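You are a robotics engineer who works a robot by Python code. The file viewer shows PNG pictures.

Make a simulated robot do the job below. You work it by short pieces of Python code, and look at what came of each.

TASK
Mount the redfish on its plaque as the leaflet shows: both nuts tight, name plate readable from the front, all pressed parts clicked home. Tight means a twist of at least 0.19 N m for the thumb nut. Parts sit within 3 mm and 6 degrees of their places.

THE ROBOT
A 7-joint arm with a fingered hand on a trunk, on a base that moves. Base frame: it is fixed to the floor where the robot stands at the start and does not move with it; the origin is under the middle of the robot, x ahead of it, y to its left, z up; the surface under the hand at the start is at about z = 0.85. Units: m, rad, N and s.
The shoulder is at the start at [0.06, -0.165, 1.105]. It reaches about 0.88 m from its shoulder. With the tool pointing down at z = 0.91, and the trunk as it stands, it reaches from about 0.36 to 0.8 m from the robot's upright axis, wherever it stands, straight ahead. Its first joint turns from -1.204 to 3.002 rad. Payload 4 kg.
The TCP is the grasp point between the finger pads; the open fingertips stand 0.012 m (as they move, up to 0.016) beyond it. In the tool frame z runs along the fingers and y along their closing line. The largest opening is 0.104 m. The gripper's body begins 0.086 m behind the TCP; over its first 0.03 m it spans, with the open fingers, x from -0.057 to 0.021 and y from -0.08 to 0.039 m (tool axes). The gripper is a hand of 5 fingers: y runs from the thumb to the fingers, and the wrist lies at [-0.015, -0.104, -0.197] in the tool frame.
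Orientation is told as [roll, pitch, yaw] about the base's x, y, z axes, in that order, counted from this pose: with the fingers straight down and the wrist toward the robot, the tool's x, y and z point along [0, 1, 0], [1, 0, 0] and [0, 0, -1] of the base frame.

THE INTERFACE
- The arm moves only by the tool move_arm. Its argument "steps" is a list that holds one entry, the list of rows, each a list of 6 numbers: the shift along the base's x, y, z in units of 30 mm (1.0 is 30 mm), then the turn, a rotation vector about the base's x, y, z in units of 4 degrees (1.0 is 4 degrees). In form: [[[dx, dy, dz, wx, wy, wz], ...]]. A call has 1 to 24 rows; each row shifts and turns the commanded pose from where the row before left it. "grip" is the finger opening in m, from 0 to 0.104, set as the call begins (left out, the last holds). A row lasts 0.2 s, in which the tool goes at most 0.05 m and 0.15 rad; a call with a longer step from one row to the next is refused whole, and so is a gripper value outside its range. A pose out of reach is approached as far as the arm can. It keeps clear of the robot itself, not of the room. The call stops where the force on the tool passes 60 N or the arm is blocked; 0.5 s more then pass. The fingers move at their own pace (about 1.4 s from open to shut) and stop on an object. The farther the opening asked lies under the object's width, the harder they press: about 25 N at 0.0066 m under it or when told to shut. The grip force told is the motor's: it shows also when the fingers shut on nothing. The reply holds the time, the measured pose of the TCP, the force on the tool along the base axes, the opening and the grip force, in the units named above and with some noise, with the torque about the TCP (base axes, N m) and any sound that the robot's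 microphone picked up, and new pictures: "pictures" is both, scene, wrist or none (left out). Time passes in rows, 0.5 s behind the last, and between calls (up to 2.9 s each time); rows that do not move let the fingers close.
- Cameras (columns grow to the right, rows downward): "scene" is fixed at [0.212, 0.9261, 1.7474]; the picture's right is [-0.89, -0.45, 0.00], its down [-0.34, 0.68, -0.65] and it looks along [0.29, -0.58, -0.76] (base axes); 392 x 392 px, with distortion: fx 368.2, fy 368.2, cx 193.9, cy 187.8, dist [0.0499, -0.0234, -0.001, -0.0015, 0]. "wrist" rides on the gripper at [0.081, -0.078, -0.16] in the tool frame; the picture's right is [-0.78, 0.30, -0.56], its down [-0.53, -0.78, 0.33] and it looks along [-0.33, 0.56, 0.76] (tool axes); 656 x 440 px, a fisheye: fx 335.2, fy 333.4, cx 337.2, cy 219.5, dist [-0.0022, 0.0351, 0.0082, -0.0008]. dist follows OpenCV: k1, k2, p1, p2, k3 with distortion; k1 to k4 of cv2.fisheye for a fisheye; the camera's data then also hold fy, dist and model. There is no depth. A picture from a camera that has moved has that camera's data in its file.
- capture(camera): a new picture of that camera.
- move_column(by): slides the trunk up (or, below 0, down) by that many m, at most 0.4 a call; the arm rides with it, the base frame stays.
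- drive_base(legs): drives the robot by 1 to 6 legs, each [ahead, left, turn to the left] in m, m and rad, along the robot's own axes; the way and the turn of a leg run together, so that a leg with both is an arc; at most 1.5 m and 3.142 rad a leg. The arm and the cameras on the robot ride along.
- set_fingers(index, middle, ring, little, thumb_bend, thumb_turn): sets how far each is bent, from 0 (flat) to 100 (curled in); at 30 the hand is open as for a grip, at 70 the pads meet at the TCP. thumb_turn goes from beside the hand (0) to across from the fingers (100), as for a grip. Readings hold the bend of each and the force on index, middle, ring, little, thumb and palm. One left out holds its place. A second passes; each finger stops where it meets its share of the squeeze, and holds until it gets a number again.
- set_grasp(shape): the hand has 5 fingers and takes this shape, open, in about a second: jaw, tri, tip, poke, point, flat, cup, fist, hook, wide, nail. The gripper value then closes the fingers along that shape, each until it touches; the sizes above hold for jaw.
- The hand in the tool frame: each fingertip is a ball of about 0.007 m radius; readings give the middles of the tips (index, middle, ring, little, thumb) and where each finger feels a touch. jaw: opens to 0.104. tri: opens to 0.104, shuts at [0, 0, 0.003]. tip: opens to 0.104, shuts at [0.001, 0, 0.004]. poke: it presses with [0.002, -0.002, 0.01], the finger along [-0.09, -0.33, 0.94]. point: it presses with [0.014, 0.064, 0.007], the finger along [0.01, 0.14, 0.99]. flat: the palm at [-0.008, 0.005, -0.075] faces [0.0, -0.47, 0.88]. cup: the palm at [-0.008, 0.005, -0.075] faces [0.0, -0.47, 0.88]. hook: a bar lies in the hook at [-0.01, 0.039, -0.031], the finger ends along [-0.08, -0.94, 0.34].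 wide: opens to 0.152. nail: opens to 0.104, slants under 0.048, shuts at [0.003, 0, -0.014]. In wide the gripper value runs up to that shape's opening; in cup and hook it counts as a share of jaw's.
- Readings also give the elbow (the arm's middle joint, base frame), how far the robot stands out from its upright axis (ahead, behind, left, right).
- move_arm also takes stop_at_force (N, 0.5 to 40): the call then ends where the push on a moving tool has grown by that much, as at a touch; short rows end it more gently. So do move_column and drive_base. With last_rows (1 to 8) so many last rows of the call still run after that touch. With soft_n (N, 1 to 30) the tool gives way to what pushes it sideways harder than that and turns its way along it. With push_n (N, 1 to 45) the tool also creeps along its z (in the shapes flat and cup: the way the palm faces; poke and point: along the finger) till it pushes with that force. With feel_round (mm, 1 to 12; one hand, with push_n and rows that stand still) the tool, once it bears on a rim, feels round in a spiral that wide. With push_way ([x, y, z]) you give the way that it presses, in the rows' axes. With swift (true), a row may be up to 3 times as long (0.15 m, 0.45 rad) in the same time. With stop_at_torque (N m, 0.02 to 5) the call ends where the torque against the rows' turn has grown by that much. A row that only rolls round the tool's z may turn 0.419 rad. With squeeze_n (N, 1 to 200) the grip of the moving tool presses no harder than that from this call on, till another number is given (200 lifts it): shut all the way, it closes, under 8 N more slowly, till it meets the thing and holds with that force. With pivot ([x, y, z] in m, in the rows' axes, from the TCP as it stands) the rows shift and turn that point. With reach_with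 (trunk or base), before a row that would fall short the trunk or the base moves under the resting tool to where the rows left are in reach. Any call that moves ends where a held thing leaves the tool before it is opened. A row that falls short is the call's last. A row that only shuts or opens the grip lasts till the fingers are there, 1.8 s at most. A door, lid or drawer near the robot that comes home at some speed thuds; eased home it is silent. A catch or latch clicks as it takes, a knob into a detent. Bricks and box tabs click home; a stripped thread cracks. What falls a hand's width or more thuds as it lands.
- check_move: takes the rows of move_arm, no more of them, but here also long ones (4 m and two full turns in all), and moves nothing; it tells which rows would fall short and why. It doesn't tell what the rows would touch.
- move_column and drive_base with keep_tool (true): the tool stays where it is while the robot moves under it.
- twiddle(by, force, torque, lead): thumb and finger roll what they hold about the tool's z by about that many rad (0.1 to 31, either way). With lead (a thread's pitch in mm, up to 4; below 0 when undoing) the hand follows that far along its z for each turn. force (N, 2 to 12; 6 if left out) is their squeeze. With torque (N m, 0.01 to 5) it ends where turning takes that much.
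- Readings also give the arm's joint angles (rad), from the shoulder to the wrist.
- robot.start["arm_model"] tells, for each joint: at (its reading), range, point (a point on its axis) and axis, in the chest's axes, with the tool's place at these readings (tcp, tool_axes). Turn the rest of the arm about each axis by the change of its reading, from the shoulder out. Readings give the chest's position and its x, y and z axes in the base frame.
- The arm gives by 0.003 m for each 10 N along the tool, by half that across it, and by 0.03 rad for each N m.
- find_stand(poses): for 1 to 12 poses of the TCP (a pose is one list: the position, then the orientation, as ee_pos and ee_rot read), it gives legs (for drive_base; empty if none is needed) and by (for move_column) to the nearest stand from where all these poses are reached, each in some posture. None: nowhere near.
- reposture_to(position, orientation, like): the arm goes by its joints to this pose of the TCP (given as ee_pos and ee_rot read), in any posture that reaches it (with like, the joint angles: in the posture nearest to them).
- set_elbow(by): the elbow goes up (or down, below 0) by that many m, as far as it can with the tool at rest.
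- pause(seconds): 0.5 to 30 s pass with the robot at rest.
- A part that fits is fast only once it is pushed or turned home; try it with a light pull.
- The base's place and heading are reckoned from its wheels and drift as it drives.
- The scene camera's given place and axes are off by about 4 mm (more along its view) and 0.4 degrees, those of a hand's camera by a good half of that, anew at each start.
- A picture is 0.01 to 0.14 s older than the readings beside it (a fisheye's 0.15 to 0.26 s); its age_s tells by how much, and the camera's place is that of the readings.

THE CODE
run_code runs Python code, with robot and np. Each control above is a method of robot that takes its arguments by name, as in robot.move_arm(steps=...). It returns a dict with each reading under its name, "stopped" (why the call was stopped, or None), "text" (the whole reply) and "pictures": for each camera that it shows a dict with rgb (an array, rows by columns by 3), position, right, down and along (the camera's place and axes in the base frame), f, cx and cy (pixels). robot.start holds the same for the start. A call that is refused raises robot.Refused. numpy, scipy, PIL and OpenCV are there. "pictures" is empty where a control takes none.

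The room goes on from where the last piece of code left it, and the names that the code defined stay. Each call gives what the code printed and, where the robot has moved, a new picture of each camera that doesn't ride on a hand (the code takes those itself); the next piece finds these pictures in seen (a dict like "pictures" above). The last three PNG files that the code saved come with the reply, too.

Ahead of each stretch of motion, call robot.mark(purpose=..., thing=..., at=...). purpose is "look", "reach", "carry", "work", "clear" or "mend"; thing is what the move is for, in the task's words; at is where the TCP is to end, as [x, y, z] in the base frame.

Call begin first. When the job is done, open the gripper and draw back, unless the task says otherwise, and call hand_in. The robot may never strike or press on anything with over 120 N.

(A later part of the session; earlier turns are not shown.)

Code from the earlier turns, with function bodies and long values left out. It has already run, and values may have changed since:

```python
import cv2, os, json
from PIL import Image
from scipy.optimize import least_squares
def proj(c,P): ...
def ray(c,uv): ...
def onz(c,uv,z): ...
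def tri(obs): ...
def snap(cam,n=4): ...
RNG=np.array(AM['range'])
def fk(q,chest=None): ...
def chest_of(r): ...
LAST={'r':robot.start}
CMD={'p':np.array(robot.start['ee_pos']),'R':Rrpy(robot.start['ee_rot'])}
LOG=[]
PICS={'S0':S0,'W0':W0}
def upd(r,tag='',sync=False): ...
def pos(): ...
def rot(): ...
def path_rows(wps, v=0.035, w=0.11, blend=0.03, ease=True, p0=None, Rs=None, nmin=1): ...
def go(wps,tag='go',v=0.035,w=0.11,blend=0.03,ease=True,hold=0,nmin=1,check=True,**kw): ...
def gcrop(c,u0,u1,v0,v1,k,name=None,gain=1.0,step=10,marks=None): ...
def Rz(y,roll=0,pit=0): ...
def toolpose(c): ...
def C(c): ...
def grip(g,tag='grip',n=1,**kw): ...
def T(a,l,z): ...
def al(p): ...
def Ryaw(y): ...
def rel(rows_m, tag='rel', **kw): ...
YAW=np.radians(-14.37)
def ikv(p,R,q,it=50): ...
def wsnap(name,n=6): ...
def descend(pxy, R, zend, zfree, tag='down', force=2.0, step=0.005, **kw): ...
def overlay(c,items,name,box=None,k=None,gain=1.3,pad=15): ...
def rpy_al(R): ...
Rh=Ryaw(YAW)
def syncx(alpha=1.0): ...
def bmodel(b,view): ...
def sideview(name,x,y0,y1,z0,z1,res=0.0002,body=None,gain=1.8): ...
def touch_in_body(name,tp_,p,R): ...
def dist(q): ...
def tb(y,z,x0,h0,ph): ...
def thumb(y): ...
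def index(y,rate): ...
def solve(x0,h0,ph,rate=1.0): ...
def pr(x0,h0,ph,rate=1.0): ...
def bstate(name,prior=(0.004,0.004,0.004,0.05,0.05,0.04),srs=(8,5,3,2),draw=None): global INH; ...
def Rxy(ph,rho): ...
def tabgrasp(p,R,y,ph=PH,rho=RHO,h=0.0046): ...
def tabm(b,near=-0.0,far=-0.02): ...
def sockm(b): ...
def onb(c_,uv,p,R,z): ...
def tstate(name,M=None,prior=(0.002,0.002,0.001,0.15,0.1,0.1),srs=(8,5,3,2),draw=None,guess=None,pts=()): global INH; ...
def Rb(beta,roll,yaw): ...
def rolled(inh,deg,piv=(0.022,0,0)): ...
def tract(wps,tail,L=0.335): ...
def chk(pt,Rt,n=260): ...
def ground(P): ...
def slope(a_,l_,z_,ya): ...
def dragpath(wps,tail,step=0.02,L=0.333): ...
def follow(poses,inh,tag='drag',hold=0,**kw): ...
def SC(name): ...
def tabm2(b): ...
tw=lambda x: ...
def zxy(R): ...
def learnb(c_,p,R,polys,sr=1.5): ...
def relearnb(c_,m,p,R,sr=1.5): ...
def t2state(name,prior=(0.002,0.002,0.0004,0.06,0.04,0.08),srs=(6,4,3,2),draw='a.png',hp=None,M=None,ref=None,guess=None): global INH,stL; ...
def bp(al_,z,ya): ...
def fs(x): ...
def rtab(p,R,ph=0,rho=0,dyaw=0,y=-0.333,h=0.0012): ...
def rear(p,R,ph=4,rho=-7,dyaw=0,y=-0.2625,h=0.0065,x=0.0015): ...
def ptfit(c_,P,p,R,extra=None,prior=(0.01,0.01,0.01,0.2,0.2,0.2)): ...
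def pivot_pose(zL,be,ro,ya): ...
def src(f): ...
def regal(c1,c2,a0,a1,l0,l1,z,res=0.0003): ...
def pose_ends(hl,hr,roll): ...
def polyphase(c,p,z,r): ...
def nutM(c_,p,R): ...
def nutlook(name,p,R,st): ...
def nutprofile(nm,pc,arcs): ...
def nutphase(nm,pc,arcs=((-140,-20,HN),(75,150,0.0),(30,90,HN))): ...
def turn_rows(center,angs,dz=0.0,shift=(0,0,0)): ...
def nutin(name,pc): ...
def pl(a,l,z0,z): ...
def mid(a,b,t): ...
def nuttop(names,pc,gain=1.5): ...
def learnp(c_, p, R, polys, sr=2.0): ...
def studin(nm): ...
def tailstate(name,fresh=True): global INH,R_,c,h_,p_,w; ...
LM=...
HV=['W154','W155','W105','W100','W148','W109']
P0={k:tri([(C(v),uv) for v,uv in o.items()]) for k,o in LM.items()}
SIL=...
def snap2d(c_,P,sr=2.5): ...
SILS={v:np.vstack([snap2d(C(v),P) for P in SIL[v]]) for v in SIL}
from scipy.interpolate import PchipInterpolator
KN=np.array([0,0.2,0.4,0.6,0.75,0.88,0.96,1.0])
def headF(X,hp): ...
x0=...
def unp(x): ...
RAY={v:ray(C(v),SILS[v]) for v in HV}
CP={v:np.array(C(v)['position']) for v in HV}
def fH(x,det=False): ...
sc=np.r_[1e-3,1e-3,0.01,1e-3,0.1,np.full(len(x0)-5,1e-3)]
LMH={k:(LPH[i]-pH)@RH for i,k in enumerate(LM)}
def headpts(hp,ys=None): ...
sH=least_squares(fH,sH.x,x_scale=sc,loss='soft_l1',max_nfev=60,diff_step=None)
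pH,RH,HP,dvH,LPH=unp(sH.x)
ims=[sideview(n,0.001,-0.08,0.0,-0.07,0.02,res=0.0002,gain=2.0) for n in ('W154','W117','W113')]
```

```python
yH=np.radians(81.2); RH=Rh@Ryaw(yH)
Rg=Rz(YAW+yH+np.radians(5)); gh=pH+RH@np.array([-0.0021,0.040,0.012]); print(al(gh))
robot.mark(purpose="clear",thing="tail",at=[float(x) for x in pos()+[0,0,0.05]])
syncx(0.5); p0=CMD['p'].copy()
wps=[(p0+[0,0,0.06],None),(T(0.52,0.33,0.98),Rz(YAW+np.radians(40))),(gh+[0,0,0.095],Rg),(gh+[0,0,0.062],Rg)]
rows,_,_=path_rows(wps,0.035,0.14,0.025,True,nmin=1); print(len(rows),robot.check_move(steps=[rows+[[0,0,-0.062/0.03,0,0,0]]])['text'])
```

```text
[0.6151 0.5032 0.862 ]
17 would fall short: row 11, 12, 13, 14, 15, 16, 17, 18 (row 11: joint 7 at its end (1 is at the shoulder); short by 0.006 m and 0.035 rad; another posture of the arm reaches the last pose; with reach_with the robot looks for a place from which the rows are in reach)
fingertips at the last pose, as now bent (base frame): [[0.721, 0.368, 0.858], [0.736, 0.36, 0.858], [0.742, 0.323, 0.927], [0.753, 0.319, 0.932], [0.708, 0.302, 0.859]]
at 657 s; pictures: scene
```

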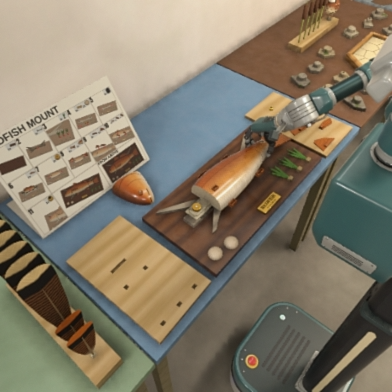

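```python
import types
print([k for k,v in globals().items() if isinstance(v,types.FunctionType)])
am=robot.start['arm_model']; print([j['range'] for j in am['joints']] if 'joints' in am else am)
def chkpath(wps,v=0.035,w=0.14,blend=0.025,extra=()):
    rows,_,_=path_rows(wps,v,w,blend,True,nmin=1); rows=rows+[list(e) for e in extra]
    return len(rows),robot.check_move(steps=[rows[:24]])['text'].split('\n')[0][:330]
for y in (50,60,70,80):
    print(y,chkpath([(p0+[0,0,0.06],None),(T(0.56,0.42,0.98),Rz(YAW+np.radians(10))),(gh+[0,0,0.062],Rz(YAW+np.radians(y)))],extra=[[0,0,-2,0,0,0]]))
print(robot.find_stand(poses=[list(gh)+[0,0,YAW+np.radians(86)],list(T(0.39,0.462,0.913))+[0,0,YAW+np.radians(5)]]))
```

```text
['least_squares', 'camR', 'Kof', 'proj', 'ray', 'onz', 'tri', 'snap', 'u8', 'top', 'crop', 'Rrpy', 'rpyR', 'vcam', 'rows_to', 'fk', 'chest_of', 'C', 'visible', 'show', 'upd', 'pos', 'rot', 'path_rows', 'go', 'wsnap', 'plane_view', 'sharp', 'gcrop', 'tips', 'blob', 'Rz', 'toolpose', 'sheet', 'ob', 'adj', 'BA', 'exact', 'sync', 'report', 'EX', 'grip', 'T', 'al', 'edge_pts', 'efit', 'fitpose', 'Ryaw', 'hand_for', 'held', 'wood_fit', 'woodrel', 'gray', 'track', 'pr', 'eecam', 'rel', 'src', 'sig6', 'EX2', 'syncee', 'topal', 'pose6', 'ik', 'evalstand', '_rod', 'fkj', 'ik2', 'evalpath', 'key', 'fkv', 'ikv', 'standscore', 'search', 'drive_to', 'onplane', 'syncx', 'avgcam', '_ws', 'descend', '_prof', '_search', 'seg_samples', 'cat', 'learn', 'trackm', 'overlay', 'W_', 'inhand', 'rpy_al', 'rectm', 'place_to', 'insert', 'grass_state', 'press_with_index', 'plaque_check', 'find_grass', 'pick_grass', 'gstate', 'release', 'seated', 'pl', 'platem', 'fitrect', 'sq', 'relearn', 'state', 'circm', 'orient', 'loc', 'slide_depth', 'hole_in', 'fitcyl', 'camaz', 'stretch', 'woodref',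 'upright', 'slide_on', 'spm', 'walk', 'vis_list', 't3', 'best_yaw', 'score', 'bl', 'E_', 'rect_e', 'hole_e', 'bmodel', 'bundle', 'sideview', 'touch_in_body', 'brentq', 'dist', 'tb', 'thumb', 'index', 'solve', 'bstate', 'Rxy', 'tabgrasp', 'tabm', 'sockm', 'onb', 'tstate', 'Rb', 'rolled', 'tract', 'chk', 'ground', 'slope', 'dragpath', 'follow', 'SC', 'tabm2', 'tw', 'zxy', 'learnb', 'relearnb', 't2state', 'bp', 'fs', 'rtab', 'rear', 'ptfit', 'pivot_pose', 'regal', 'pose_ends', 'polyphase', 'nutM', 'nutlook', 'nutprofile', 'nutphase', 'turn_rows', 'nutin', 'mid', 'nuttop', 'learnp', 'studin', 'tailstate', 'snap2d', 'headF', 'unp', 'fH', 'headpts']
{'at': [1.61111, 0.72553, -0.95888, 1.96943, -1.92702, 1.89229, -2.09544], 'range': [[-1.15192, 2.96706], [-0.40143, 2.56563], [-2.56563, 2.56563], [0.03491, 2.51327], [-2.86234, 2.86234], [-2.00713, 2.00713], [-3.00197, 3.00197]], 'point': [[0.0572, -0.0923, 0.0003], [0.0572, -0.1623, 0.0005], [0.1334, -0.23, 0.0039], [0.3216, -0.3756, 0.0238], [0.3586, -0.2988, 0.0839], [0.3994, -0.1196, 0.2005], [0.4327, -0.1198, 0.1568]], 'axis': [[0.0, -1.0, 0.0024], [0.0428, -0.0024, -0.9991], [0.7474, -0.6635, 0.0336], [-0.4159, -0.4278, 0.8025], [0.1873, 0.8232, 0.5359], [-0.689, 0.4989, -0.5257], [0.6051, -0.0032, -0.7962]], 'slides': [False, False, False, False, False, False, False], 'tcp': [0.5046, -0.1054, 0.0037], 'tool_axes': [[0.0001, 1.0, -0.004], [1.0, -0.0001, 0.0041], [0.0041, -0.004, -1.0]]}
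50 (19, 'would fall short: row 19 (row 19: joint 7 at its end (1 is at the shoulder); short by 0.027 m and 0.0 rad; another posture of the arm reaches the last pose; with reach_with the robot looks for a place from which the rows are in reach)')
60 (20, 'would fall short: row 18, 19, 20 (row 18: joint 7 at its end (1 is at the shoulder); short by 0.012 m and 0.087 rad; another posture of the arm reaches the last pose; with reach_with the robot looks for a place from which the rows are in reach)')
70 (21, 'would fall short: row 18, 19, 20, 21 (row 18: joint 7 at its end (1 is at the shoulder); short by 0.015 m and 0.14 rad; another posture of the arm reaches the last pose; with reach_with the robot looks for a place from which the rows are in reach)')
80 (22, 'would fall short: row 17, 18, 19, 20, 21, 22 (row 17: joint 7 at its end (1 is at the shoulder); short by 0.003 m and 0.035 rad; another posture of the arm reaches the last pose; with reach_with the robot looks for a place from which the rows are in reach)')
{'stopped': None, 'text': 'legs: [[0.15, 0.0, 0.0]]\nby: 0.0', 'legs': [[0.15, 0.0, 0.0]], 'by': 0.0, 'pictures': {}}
at 657 s; pictures: scene
```

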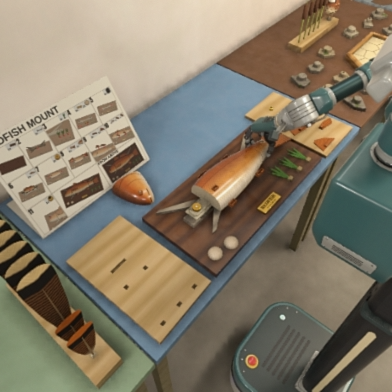

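```python
cp,cR=chest_of(LAST['r']); qnow=np.array(LAST['r']['joint angles']); print(al(cp),qnow,RNG.T)
rng=np.random.default_rng(0)
def sols(P,R,cp,cR,N=300,top=6,show_=True):
    q0=RNG[:,0]+(RNG[:,1]-RNG[:,0])*rng.random((N,7))
    q,m,pts=ikv(np.tile(cR.T@(P-cp),(N,1)),np.tile(cR.T@R,(N,1,1)),q0,it=80)
    o=np.argsort(-m); keep=[]
    for i in o:
        if m[i]>-0.3 and all(np.abs(q[i]-q[j]).max()>0.5 for j in keep): keep.append(i)
    if show_:
        for i in keep[:top]: print('   m %.2f'%m[i],q[i].round(2),'elbow',al(cR@pts[i,3]+cp).round(2))
    return q[keep],m[keep]
print('pick'); sols(gh,Rg,cp,cR)
print('place'); sols(T(0.39,0.462,0.913),Rz(YAW+np.radians(5)),cp,cR)
print('now'); sols(pos(),rot(),cp,cR)
for dz in (-0.12,0.12): 
    print('pick dz',dz); sols(gh,Rg,cp+[0,0,dz],cR)
```

```text
[-0.0329  0.3768  1.2233] [ 1.707  1.332 -2.15   2.344 -2.567  1.04  -1.785] [[-1.1519 -0.4014 -2.5656  0.0349 -2.8623 -2.0071 -3.002 ]
 [ 2.9671  2.5656  2.5656  2.5133  2.8623  2.0071  3.002 ]]
pick
   m 0.09 [ 1.13 -0.09 -0.86  0.54 -1.84  1.21  2.  ] elbow [0.34 0.26 1.09]
   m 0.09 [ 1.25 -0.03 -1.36  0.54 -1.33  1.06  2.  ] elbow [0.35 0.24 1.12]
   m 0.09 [ 1.29 -0.02 -1.51  0.54  1.97 -1.02 -1.16] elbow [0.35 0.24 1.13]
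   m 0.09 [ 1.04 -0.23 -0.22  0.54  0.68 -1.36 -1.25] elbow [0.32 0.3  1.07]
   m 0.09 [ 1.16 -0.06 -1.03  0.54  1.47 -1.16 -1.13] elbow [0.34 0.25 1.1 ]
   m -0.08 [ 1.48 -0.49  2.29  0.54 -1.51 -1.15 -1.74] elbow [0.33 0.36 1.18]
place
   m 0.41 [ 1.36  0.33 -1.75  2.1   0.63 -1.58  1.76] elbow [0.35 0.13 1.15]
   m 0.41 [ 1.53  0.28 -1.92  2.1  -2.42  1.46 -1.24] elbow [0.36 0.14 1.2 ]
   m 0.18 [ 0.28 -0.06 -0.76  2.1  -0.26 -1.83  0.57] elbow [0.13 0.25 0.9 ]
   m 0.15 [ 0.69  0.24 -1.12  2.1   0.17 -1.86  1.12] elbow [0.24 0.15 0.97]
   m 0.11 [ 0.17 -0.19 -0.67  2.1   2.75  1.77 -2.74] elbow [0.1  0.29 0.9 ]
   m -0.15 [-0.08 -0.55 -0.48  2.1   2.48  1.54  3.15] elbow [0.02 0.4  0.94]
now
   m 0.18 [ 1.26  1.37 -1.67  2.34  0.59 -1.09  1.25] elbow [ 0.11 -0.11  1.19]
   m 0.18 [ 0.75  1.35 -1.12  2.34  0.59 -1.15  1.15] elbow [ 0.1  -0.11  1.16]
   m 0.18 [ 0.29  1.23 -0.59  2.34  0.58 -1.25  0.99] elbow [ 0.08 -0.1   1.11]
   m 0.18 [-0.    0.76 -0.08  2.34  0.48 -1.52  0.53] elbow [ 0.05 -0.02  0.97]
   m 0.18 [-0.86  2.13  0.26  2.34  0.45 -0.83  1.8 ] elbow [ 0.18 -0.07  1.33]
   m 0.18 [ 1.36  1.36 -1.78  2.34 -2.56  1.08 -1.87] elbow [ 0.11 -0.11  1.2 ]
pick dz -0.12
   m 0.32 [ 1.26 -0.   -0.9   0.77 -1.77  1.36  2.23] elbow [0.35 0.23 1.01]
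   m 0.32 [ 1.44  0.08 -1.41  0.77 -1.27  1.15  2.22] elbow [0.36 0.21 1.06]
   m 0.32 [ 1.52  0.08 -1.64  0.77  2.11 -1.07 -0.97] elbow [0.37 0.21 1.09]
   m 0.32 [ 1.34  0.04 -1.14  0.77  1.6  -1.26 -0.91] elbow [0.36 0.22 1.03]
   m 0.32 [ 1.18 -0.08 -0.62  0.77  1.09 -1.47 -0.96] elbow [0.34 0.26 0.99]
   m -0.09 [ 1.84 -0.13 -2.66  0.77 -2.91 -0.91 -1.41] elbow [0.35 0.27 1.18]
pick dz 0.12
at 657 s; pictures: none, as the robot has not moved
```

```python
HP_=np.array([[0,0,0.012],[0.009,0.066,0.005],[0,-0.068,0.005],[-0.058,0.03,-0.05],[0.02,0.074,-0.04],[0.11,-0.10,-0.17],[0.081,-0.078,-0.14],[-0.015,-0.104,-0.197]])
def ikq(P,R,q):
    qq,m,_=ikv((cR.T@(P-cp))[None],(cR.T@R)[None],np.array(q,float)[None],it=25); return qq[0],m[0]
def simjoint(qa,qb,n=13):
    for t in np.linspace(0,1,n):
        p,Rr,pts=fk(qa+(qb-qa)*t,(cp,cR)); X=al(HP_@Rr.T+p); leaf=(0.682+0.577*(X[:,2]-0.85)-X[:,0])
        print('%.2f'%t,al(p).round(3),'z ax',al(Rr[:,2]).round(2),'low %.3f'%X[:,2].min(),'leaf %.3f'%leaf.min(),'elbow',al(pts[3]).round(2))
Pa=pos()+[0,0,0.10]; qa,m=ikq(Pa,rot(),qnow); print(qa.round(2),m)
for Pb,yb,like in ((gh+[0,0,0.12],86.2,[1.2,0,-1.1,0.6,1.5,-1.15,-1.1]),(T(0.48,0.36,1.01),45,[1.3,0.3,-1.5,1.6,0.9,-1.3,0.3])):
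    qb,m=ikq(Pb,Rz(YAW+np.radians(yb)),like); print(qb.round(2),m); simjoint(qa,qb)
```

```text
[ 1.79  1.41 -1.85  2.41 -2.2   1.22 -2.02] 0.1033932467687446
[ 1.34  0.05 -1.16  0.77  1.62 -1.25 -0.91] 0.3152614174207408
0.00 [0.395 0.145 1.014] z ax [ 0.01 -0.05 -1.  ] low 1.002 leaf 0.313 elbow [ 0.1  -0.12  1.23]
0.08 [0.409 0.221 1.022] z ax [-0.14  0.31 -0.94] low 1.010 leaf 0.300 elbow [ 0.14 -0.11  1.24]
0.17 [0.432 0.297 1.06 ] z ax [-0.23  0.66 -0.72] low 1.042 leaf 0.298 elbow [ 0.17 -0.09  1.24]
0.25 [0.468 0.359 1.123] z ax [-0.22  0.9  -0.37] low 1.081 leaf 0.287 elbow [ 0.21 -0.07  1.24]
0.33 [0.522 0.398 1.197] z ax [-0.1   0.99  0.05] low 1.130 leaf 0.268 elbow [ 0.24 -0.05  1.24]
0.42 [0.591 0.407 1.262] z ax [0.12 0.9  0.42] low 1.186 leaf 0.236 elbow [ 0.27 -0.02  1.23]
0.50 [0.666 0.391 1.297] z ax [0.42 0.64 0.65] low 1.220 leaf 0.192 elbow [0.29 0.   1.22]
0.58 [0.735 0.364 1.291] z ax [0.71 0.29 0.64] low 1.206 leaf 0.138 elbow [0.31 0.04 1.21]
0.67 [0.784 0.343 1.241] z ax [ 0.92 -0.04  0.38] low 1.163 leaf 0.072 elbow [0.33 0.07 1.2 ]
0.75 [0.797 0.344 1.16 ] z ax [ 0.97 -0.25 -0.04] low 1.108 leaf 0.024 elbow [0.35 0.11 1.19]
0.83 [0.769 0.376 1.073] z ax [ 0.81 -0.3  -0.51] low 1.042 leaf 0.015 elbow [0.35 0.14 1.18]
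0.92 [0.704 0.434 1.007] z ax [ 0.46 -0.19 -0.87] low 0.988 leaf 0.057 elbow [0.36 0.18 1.17]
1.00 [0.615 0.503 0.982] z ax [-0.  0. -1.] low 0.970 leaf 0.112 elbow [0.36 0.22 1.15]
[ 1.28  0.77 -1.26  1.98  1.17 -1.15  0.41] 0.536410030385243
0.00 [0.395 0.145 1.014] z ax [ 0.01 -0.05 -1.  ] low 1.002 leaf 0.313 elbow [ 0.1  -0.12  1.23]
0.08 [0.379 0.227 1.018] z ax [-0.14  0.36 -0.92] low 1.006 leaf 0.327 elbow [ 0.12 -0.11  1.23]
0.17 [0.368 0.3   1.05 ] z ax [-0.24  0.7  -0.67] low 1.026 leaf 0.351 elbow [ 0.13 -0.11  1.23]
0.25 [0.37  0.355 1.102] z ax [-0.24  0.93 -0.29] low 1.056 leaf 0.367 elbow [ 0.15 -0.1   1.23]
0.33 [0.39  0.389 1.161] z ax [-0.1   0.99  0.12] low 1.098 leaf 0.379 elbow [ 0.17 -0.09  1.23]
0.42 [0.427 0.399 1.211] z ax [0.16 0.89 0.43] low 1.133 leaf 0.384 elbow [ 0.19 -0.09  1.22]
0.50 [0.477 0.391 1.24 ] z ax [0.49 0.67 0.56] low 1.155 leaf 0.380 elbow [ 0.2  -0.08  1.22]
0.58 [0.527 0.373 1.24 ] z ax [0.79 0.4  0.47] low 1.137 leaf 0.355 elbow [ 0.22 -0.07  1.21]
0.67 [0.566 0.354 1.211] z ax [0.97 0.15 0.18] low 1.098 leaf 0.312 elbow [ 0.23 -0.06  1.2 ]
0.75 [0.584 0.34  1.16 ] z ax [ 0.97 -0.02 -0.22] low 1.085 leaf 0.264 elbow [ 0.24 -0.04  1.19]
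0.83 [0.575 0.338 1.101] z ax [ 0.78 -0.08 -0.62] low 1.083 leaf 0.238 elbow [ 0.25 -0.03  1.18]
0.92 [0.538 0.345 1.046] z ax [ 0.43 -0.06 -0.9 ] low 1.029 leaf 0.229 elbow [ 0.27 -0.02  1.17]
1.00 [0.48 0.36 1.01] z ax [-0.  0. -1.] low 0.998 leaf 0.251 elbow [ 0.27 -0.01  1.15]
at 657 s; pictures: none, as the robot has not moved
```

```python
robot.mark(purpose="clear",thing="tail",at=[float(x) for x in pos()+[0,0,0.1]])
r=rel([(0,0,-0.0005)],tag='open',grip=0.085); syncx(0.7); p0=CMD['p'].copy()
r=go([(p0+[0,0,0.04],None),(p0+T(0.01,0.02,0.10),Rz(YAW))],tag='up',v=0.03,blend=0.02,grip=0.104)
robot.mark(purpose="reach",thing="head",at=[float(x) for x in gh])
Pb=T(0.49,0.38,1.01); qb,m=ikq(Pb,Rz(YAW+np.radians(55)),[1.3,0.6,-1.3,1.8,1.2,-1.15,0.2]); print(qb.round(2),m)
try:
    r=robot.reposture_to(position=[float(x) for x in Pb],orientation=[0,0,float(YAW+np.radians(55))],like=[float(x) for x in qb]); upd(r,'reposture',sync=True); print(r['text'])
except robot.Refused as e: print('REFUSED',e)
```

```text
open t=658.6 pos [0.4165, 0.043, 0.9142] rot [-0.047, -0.005, -0.258] F [0.8, 0.1, 0.0] M [0.0, -0.03, 0.01] w 0.0841 gf 0.0 ff [0.0, 0.1, 0.0, 0.1, 0.1, 0.1] 
   | joints allow a turn about the tool's z of: [5.411, -0.698]
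up t=660.2 pos [0.4319, 0.0587, 1.0144] rot [-0.004, -0.001, -0.251] F [0.0, 0.2, -0.8] M [0.02, 0.02, -0.03] w 0.0983 gf 0.1 ff [0.0, 0.1, 0.1, 0.0, 0.0, 0.0] 
   | joints allow a turn about the tool's z of: [5.411, -0.524]
   err [ 0.4 -0.7  0.3] [-0.24  0.   -0.01]
[ 1.3   0.71 -1.27  1.87  1.3  -1.11  0.18] 0.6403951186198095
reposture t=665.4 pos [0.5685, 0.2451, 1.0096] rot [0.005, 0.0, 0.708] F [0.1, -0.8, 0.7] M [0.02, -0.03, 0.03] w 0.0983 gf 0.1 ff [0.0, 0.0, 0.1, 0.1, 0.0, 0.0] 
t: 665.4
ee_pos: [0.5685, 0.2451, 1.0096]
ee_rot: [0.005, 0.0, 0.708]
ft_force: [0.1, -0.8, 0.7]
moment: [0.02, -0.03, 0.03]
gripper_width: 0.0983
finger_force: 0.1
shape: tri
bend: [30.0, 30.0, 95.0, 96.0, 33.0, 97.0]
finger forces: [0.0, 0.0, 0.1, 0.1, 0.0, 0.0]
fingertips: [[0.0092, 0.0588, 0.0038], [-0.0095, 0.0586, 0.0034], [-0.0255, -0.0062, -0.0561], [-0.0362, -0.0073, -0.0615], [0.0007, -0.0607, 0.0018]]
joint angles: [1.283, 0.71, -1.26, 1.881, 1.288, -1.112, 0.187]
elbow: [0.2809, -0.062, 1.1526]
trunk travel left (down, up): [-0.721, 0.189]
robot x, y, heading: [0.0592, 0.3798, -0.244]
stands out: [0.59, 0.24, 0.24, 0.447]
chest position: [0.0625, 0.3756, 1.2262]
chest axes: [[0.9701, -0.2428, -0.0027], [0.2429, 0.9701, 0.0022], [0.0021, -0.0028, 1.0]]
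at 665 s; pictures: scene
```

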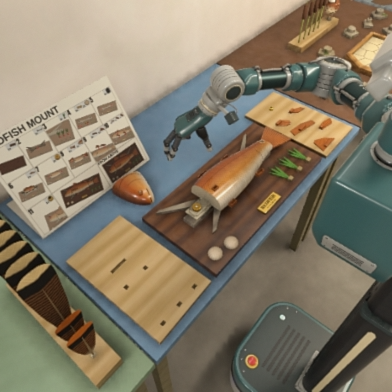

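```python
w=wsnap('W164'); gcrop(C(w),0,656,0,440,2,'a.png',gain=1.2,step=40)
wps=[(gh+[0,0,0.095],Rg),(gh+[0,0,0.060],Rg)]
print(chkpath(wps,v=0.028,extra=[[0,0,-2.1,0,0,0]]))
r=go(wps,tag='to head',v=0.028,blend=0.025,hold=2)
w=wsnap('W165'); c=C(w); PICS['S165']=snap('scene',4)
overlay(c,[headpts(HP)@RH.T+pH],'b.png',box=(100,500,100,440),k=3,gain=1.2);
```

```text
(11, 'every row is in reach')
to head t=668.5 pos [0.7236, 0.3372, 0.9225] rot [0.0, 0.004, 1.255] F [0.0, 0.3, 0.3] M [-0.01, 0.01, 0.02] w 0.0983 gf 0.0 ff [0.1, 0.1, 0.0, 0.1, 0.1, 0.0] 
   | mean force: [-0.02, -0.18, -0.05] | joints allow a turn about the tool's z of: [2.443, -0.175]
   err [2.8 2.4 0.5] [-0.22  0.07  0.08]
at 669 s; pictures: scene, a.png, b.png
```

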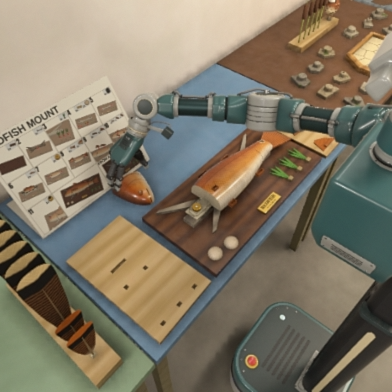

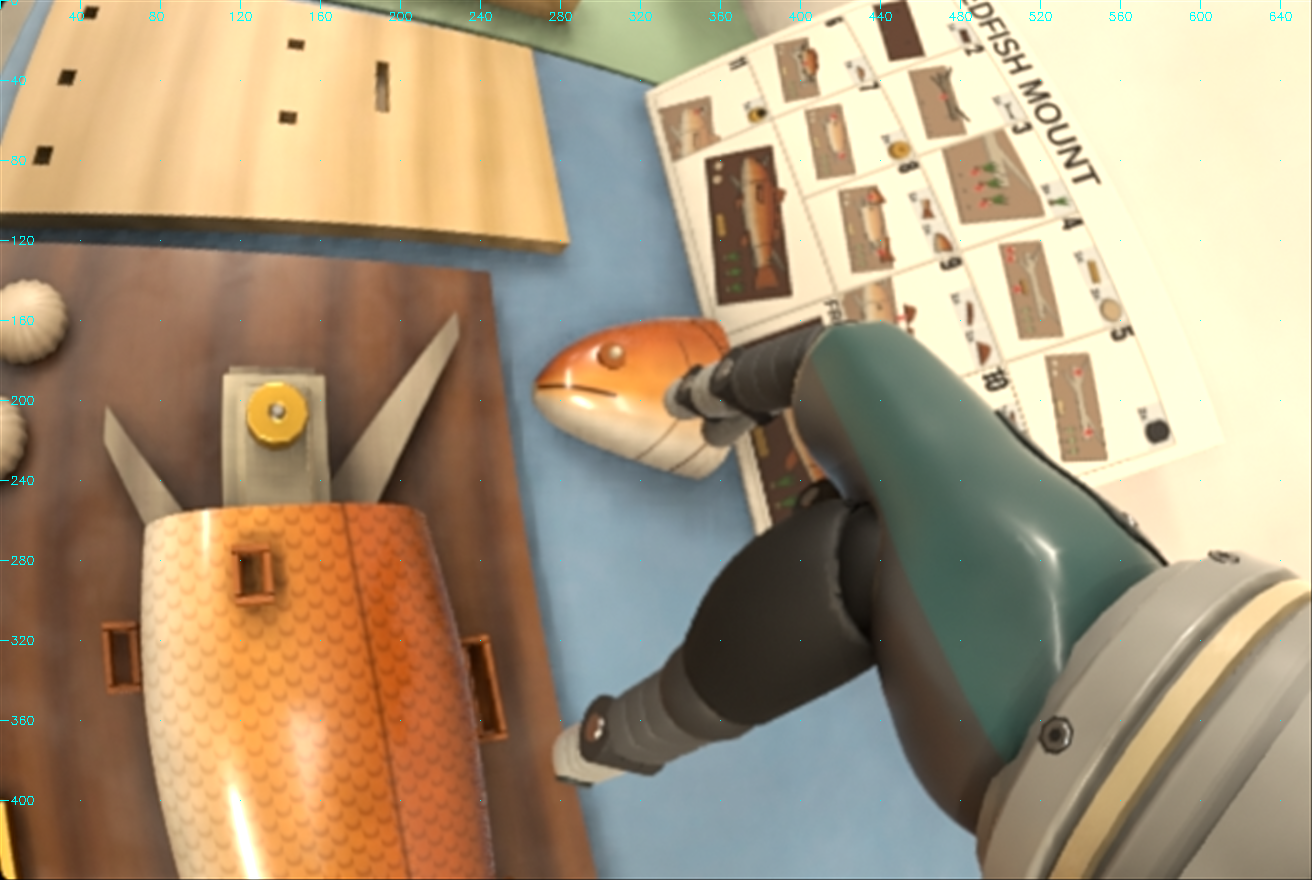

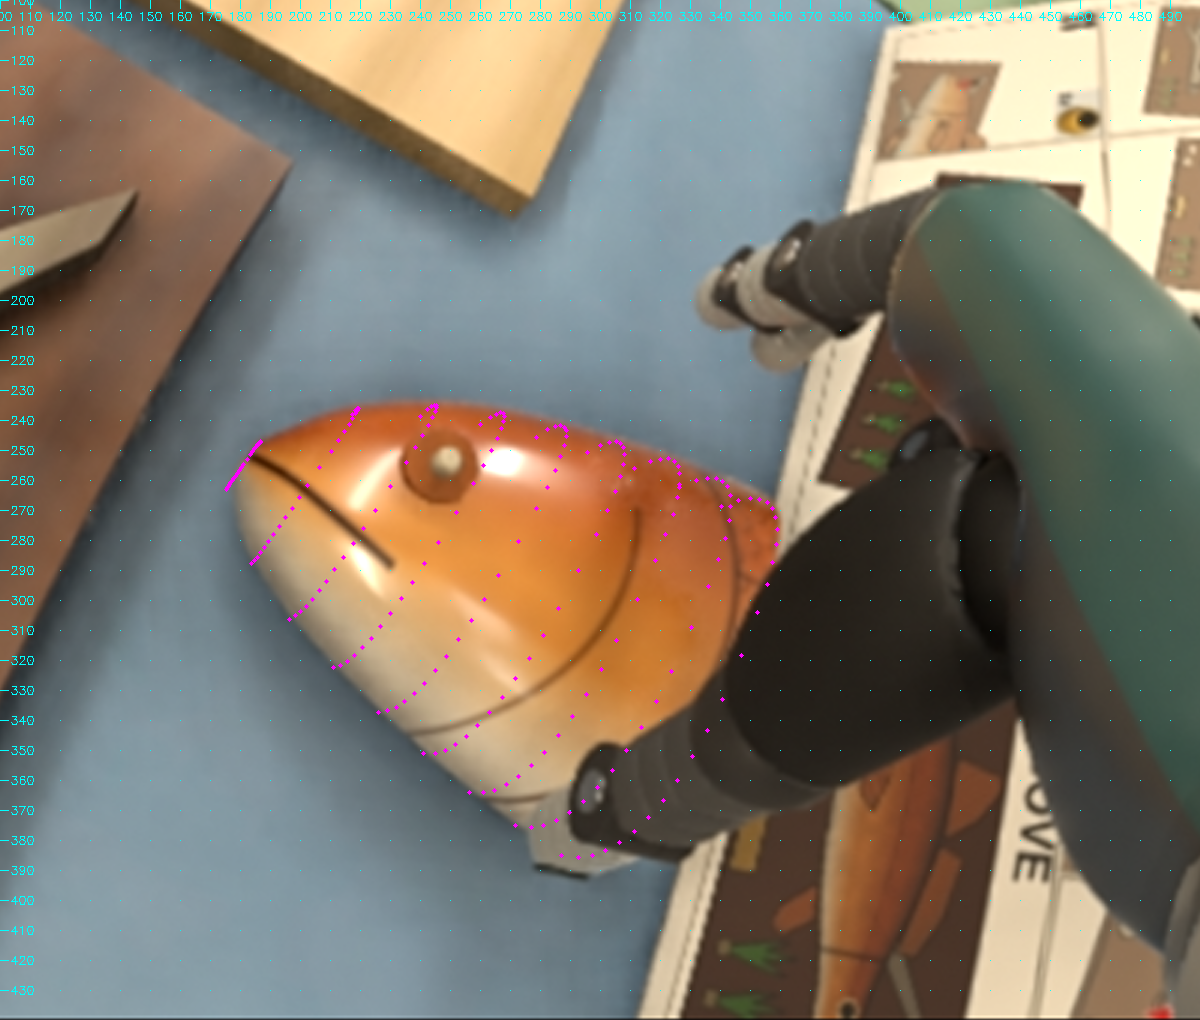

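```python
gcrop(c,170,370,225,395,5.5,'a.png',gain=1.2,step=10,marks=proj(c,np.array([LMH[k] for k in LMH])@RH.T+pH))
gcrop(C('W164'),260,375,150,245,9,'b.png',gain=1.2,step=10,marks=proj(C('W164'),np.array([LMH[k] for k in LMH])@RH.T+pH));
```

```text
at 669 s; pictures: a.png, b.png
```

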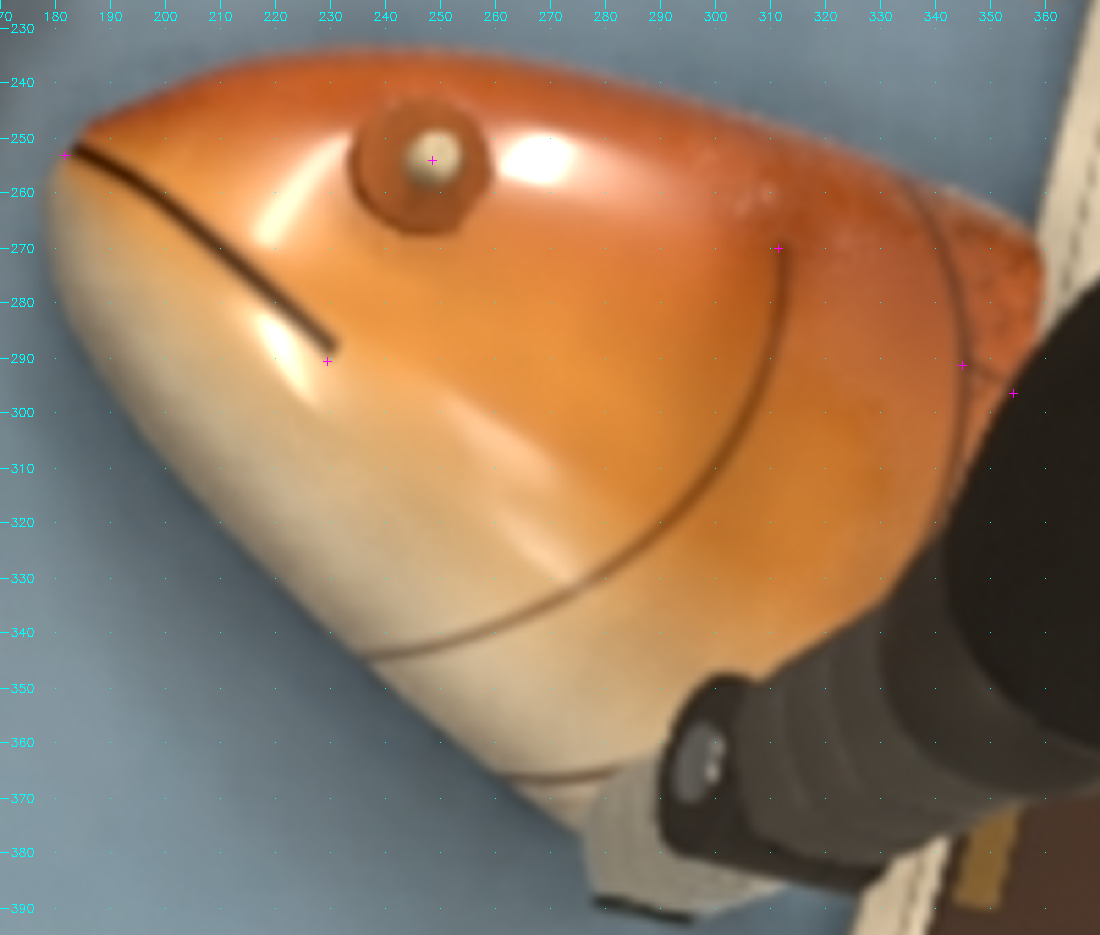

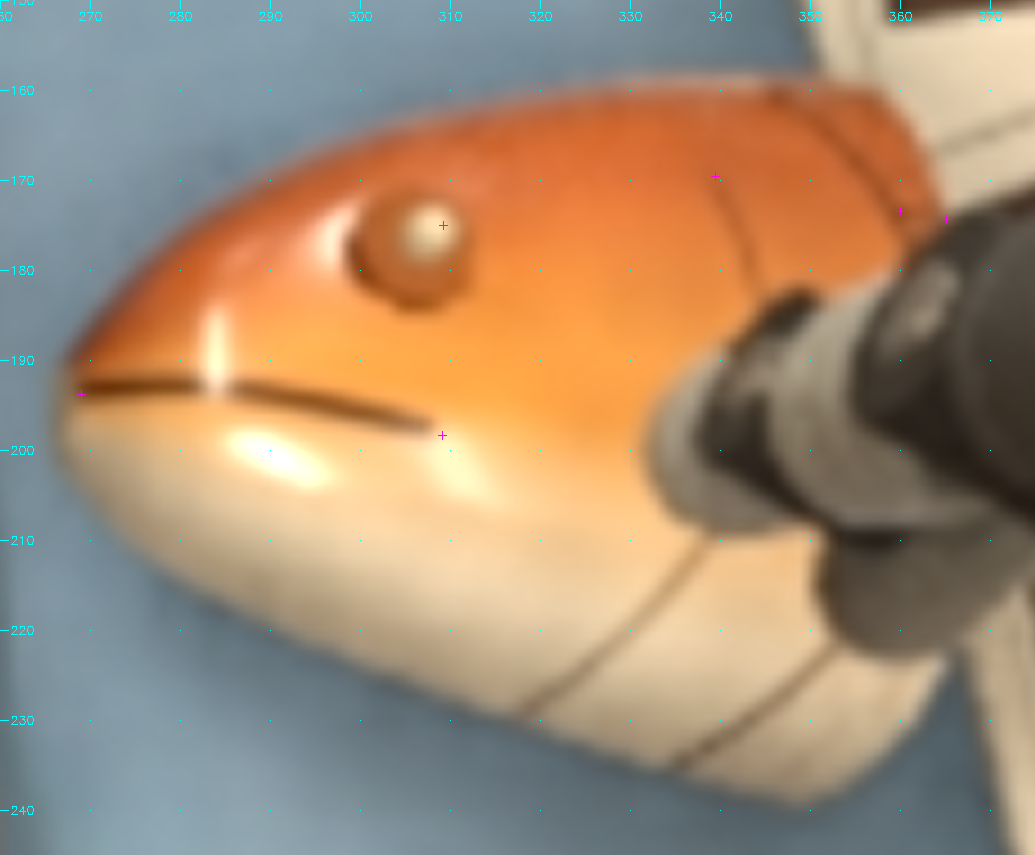

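```python
for k,a_,b_ in (('peg',(249.5,252.3),(308.5,175)),('mend',(231.3,289.2),(308,197.5)),('mnose',(182.7,251.3),(268.5,193)),('gill',(312.3,268.5),(338.5,170)),('latx',(346.3,290.3),None)):
    LM[k]['W165']=a_
    if b_: LM[k]['W164']=b_
SIL['W165']=[[(186,247.5),(198,241.5),(212,236.5),(230,234),(250,234),(270,236.5),(295,243),(320,252),(345,261),(356,266.5)],[(359.7,273),(359.5,278),(359,283)],[(178.5,259),(179,272),(185,289),(197,306),(213,323),(232,341),(252,358),(272,374)]]
SIL['W164']=[[(268,188),(274,180.5),(283,173),(295,166),(310,161),(328,158.7),(345,158.5),(355,159.5),(361,164),(364,171)],[(266,199),(271,207),(279,214),(292,221),(310,228),(330,235),(346,239.5),(353,238.5),(360,232),(364,226)]]
old=dict(zip(HV,fH(sH.x,True)))
for v in HV: SILS[v]=SILS[v][np.abs(old[v])<0.0012]
xo=sH.x; nv=len(HV); HV=HV+['W164','W165']
for v in ('W164','W165'): SILS[v]=np.vstack([snap2d(C(v),P,1.5) for P in SIL[v]])
RAY={v:ray(C(v),SILS[v]) for v in HV}; CP={v:np.array(C(v)['position']) for v in HV}
x1=np.r_[xo[:29+3*nv],np.zeros(6),xo[29+3*nv:]]
def fH2(x):
    p,R,hp,dv,LP=unp(x)
    ex=np.r_[(proj(C('W109'),p+R@[hp['be'][0],0,0]-dv[HV.index('W109')])-(270.7,63.5))/0.6,(proj(C('W105'),p+R@[hp['do'][0],0,0]-dv[HV.index('W105')])-(640,35.8))/np.array([3,0.6])]
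    return np.r_[fH(x),ex]
sc=np.r_[1e-3,1e-3,0.01,1e-3,0.1,np.full(len(x1)-5,1e-3)]
def jac(f,x,h):
    J=[]
    for i in range(len(x)):
        d=np.zeros(len(x)); d[i]=h[i]; J.append((f(x+d)-f(x-d))/(2*h[i]))
    return np.array(J).T
sH=least_squares(fH2,x1,jac=lambda x:jac(fH2,x,sc*0.15),x_scale=sc,loss='soft_l1',max_nfev=25)
pH,RH,HP,dvH,LPH=unp(sH.x); print(sH.cost,al(pH),rpy_al(RH),{k:np.round(np.array(v)*(1e3 if k!='n' else 1),1) for k,v in HP.items()}); print((dvH*1e3).round(1))
print([np.round(np.std(o)*1e3,2) for o in fH(sH.x,True)]); LMH={k:(LPH[i]-pH)@RH for i,k in enumerate(LM)}; print({k:(v*1e3).round(1) for k,v in LMH.items()})
sd=np.sqrt(np.diag(np.linalg.inv(sH.jac.T@sH.jac))); print('sd',sd[:2]*1e3,np.degrees(sd[2]))
pHn=pH-dvH[-1]; tp,tR=toolpose(w); print('head in tool',tR.T@(pHn-tp))
```

```text
43.49686387482738 [0.6538 0.4992 0.85  ] [ 0.   0.  80.6] {'L': np.float64(113.9), 'n': np.float64(2.7), 'be': array([-54.7, -52.3, -48.3, -43.5, -39. , -33. , -26.1, -22.6]), 'do': array([54.7, 49.3, 41.4, 32.2, 22.3, 10.4, -1.7, -9.6]), 'h': array([44.8, 42. , 40.1, 35.7, 30.2, 22.2, 13.4,  9.7])}
[[-0.5  0.2 -0.1]
 [ 1.6 -0.2 -0.1]
 [-0.3  0.2 -0.5]
 [ 1.   0.7 -1.4]
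 [ 0.1 -0.3 -0.1]
 [-0.3 -0.3 -0.1]
 [-0.1  0.   2.2]
 [-0.4 -0.3 -0. ]]
[np.float64(0.18), np.float64(0.23), np.float64(0.2), np.float64(0.22), np.float64(0.28), np.float64(0.32), np.float64(0.34), np.float64(0.24)]
{'peg': array([-0.2, 79.4, 39.9]), 'mend': array([-24.7,  76.1,  31.6]), 'mnose': array([-15.9, 114.2,   8.2]), 'gill': array([17.4, 37. , 39.7]), 'latx': array([17.3,  8.3, 42.9]), 'latb': array([17.9,  0.1, 43.1])}
sd [0.5213 0.3848] 0.24729001472975104
head in tool [-0.0375 -0.0033  0.0718]
at 669 s; pictures: none, as the robot has not moved
```

```python
Rg=Rz(YAW+np.radians(80.6+5)); gh=pHn+RH@np.array([-0.0021,0.040,0.012]); gh[2]=0.862; print(al(gh),al(tp))
syncx(0.7)
r=descend(gh,Rg,0.858,0.897,force=2.5,step=0.004); print(r['fingertips'])
w=wsnap('W166'); c=C(w)
overlay(c,[headpts(HP)@RH.T+pHn,np.array([LMH[k] for k in LMH])@RH.T+pHn],'b.png',box=(170,450,170,420),k=4,gain=1.2);
```

```text
[0.6144 0.5039 0.862 ] [0.6171 0.5054 0.9218]
down t=672.2 pos [0.7192, 0.3369, 0.864] rot [-0.01, -0.006, 1.245] F [0.3, 0.2, -0.8] M [-0.02, -0.01, 0.02] w 0.0983 gf 0.1 ff [0.0, 0.1, 0.3, 0.0, 0.0, 0.0] STOP:stopped in row 15: the force on the tool changed by as much as was asked; the commanded pose now lies on the row's line, as far along as the tool got
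   | joints allow a turn about the tool's z of: [2.443, -0.175] | stopped in row 15: the force on the tool changed by as much as was asked; the commanded pose now lies on the row's line, as far along as the tool got
[[0.0092, 0.0588, 0.0038], [-0.0095, 0.0586, 0.0034], [-0.0255, -0.0062, -0.0561], [-0.0362, -0.0073, -0.0615], [0.0007, -0.0607, 0.0018]]
at 672 s; pictures: scene, b.png
```

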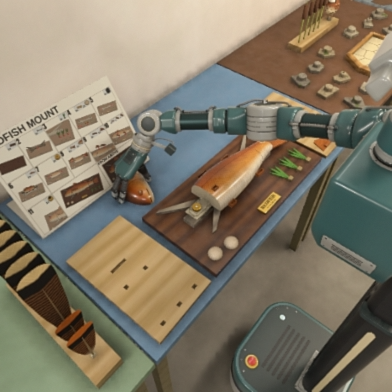

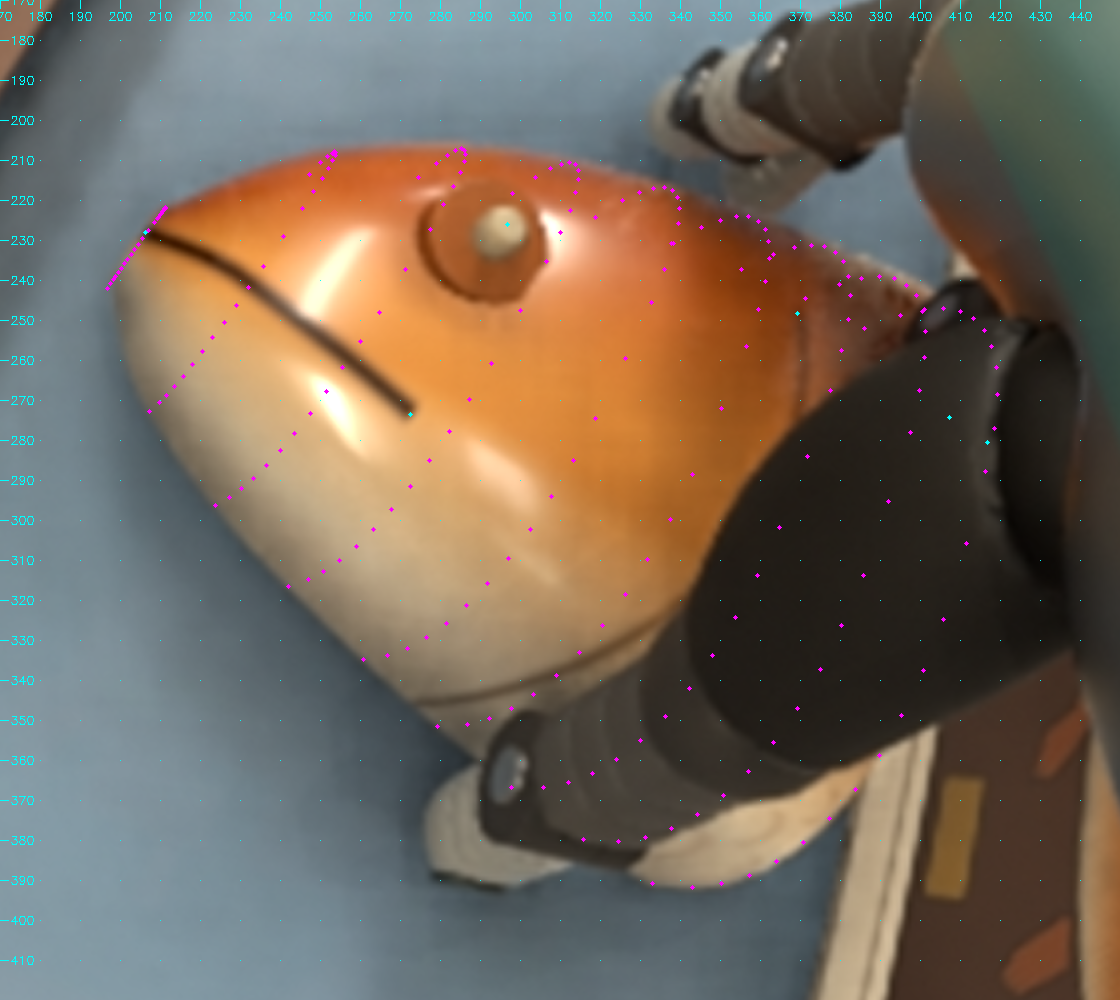

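```python
r=rel([(0,0,-0.0008),(0,0,-0.0007),(0,0,0)],tag='grip',grip=0.0,squeeze_n=15); r=grip(0.0,squeeze_n=15,n=1); print(r['fingertips'])
w=wsnap('W167'); c=C(w)
overlay(c,[headpts(HP)@RH.T+pHn,np.array([LMH[k] for k in LMH])@RH.T+pHn],'b.png',box=(170,450,170,420),k=4,gain=1.2)
gcrop(c,185,415,190,405,4.8,'a.png',gain=1.3);
```

```text
grip t=673.9 pos [0.7195, 0.3365, 0.8635] rot [-0.009, -0.005, 1.247] F [-1.5, 0.4, 5.1] M [-0.05, -0.03, 0.06] w 0.085 gf 14.7 ff [6.6, 6.7, 2.1, 0.1, 14.8, 0.0] 
   | touch: [[0.0073, 0.0412, 0.0051], [-0.0103, 0.0453, 0.0037], [-0.03, 0.0162, -0.0297], -, [-0.001, -0.0472, 0.0014]] | joints allow a turn about the tool's z of: [2.443, -0.175]
grip t=674.5 pos [0.7196, 0.3366, 0.8635] rot [-0.009, -0.005, 1.248] F [-1.2, 1.1, 6.0] M [-0.05, -0.05, 0.11] w 0.0843 gf 14.9 ff [6.3, 6.3, 3.3, 0.0, 14.8, 0.0] 
   | mean force: [-1.24, 0.61, 5.05] | touch: [[0.0067, 0.0414, 0.0044], [-0.0102, 0.0447, 0.0052], [-0.0296, 0.014, -0.0311], -, [-0.0002, -0.0474, 0.003]] | joints allow a turn about the tool's z of: [2.443, -0.175]
[[0.0093, 0.0454, 0.004], [-0.009, 0.0501, 0.0044], [-0.0245, -0.0074, -0.0636], [-0.0364, -0.0058, -0.0693], [0.001, -0.0516, 0.0028]]
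at 675 s; pictures: scene, b.png, a.png
```

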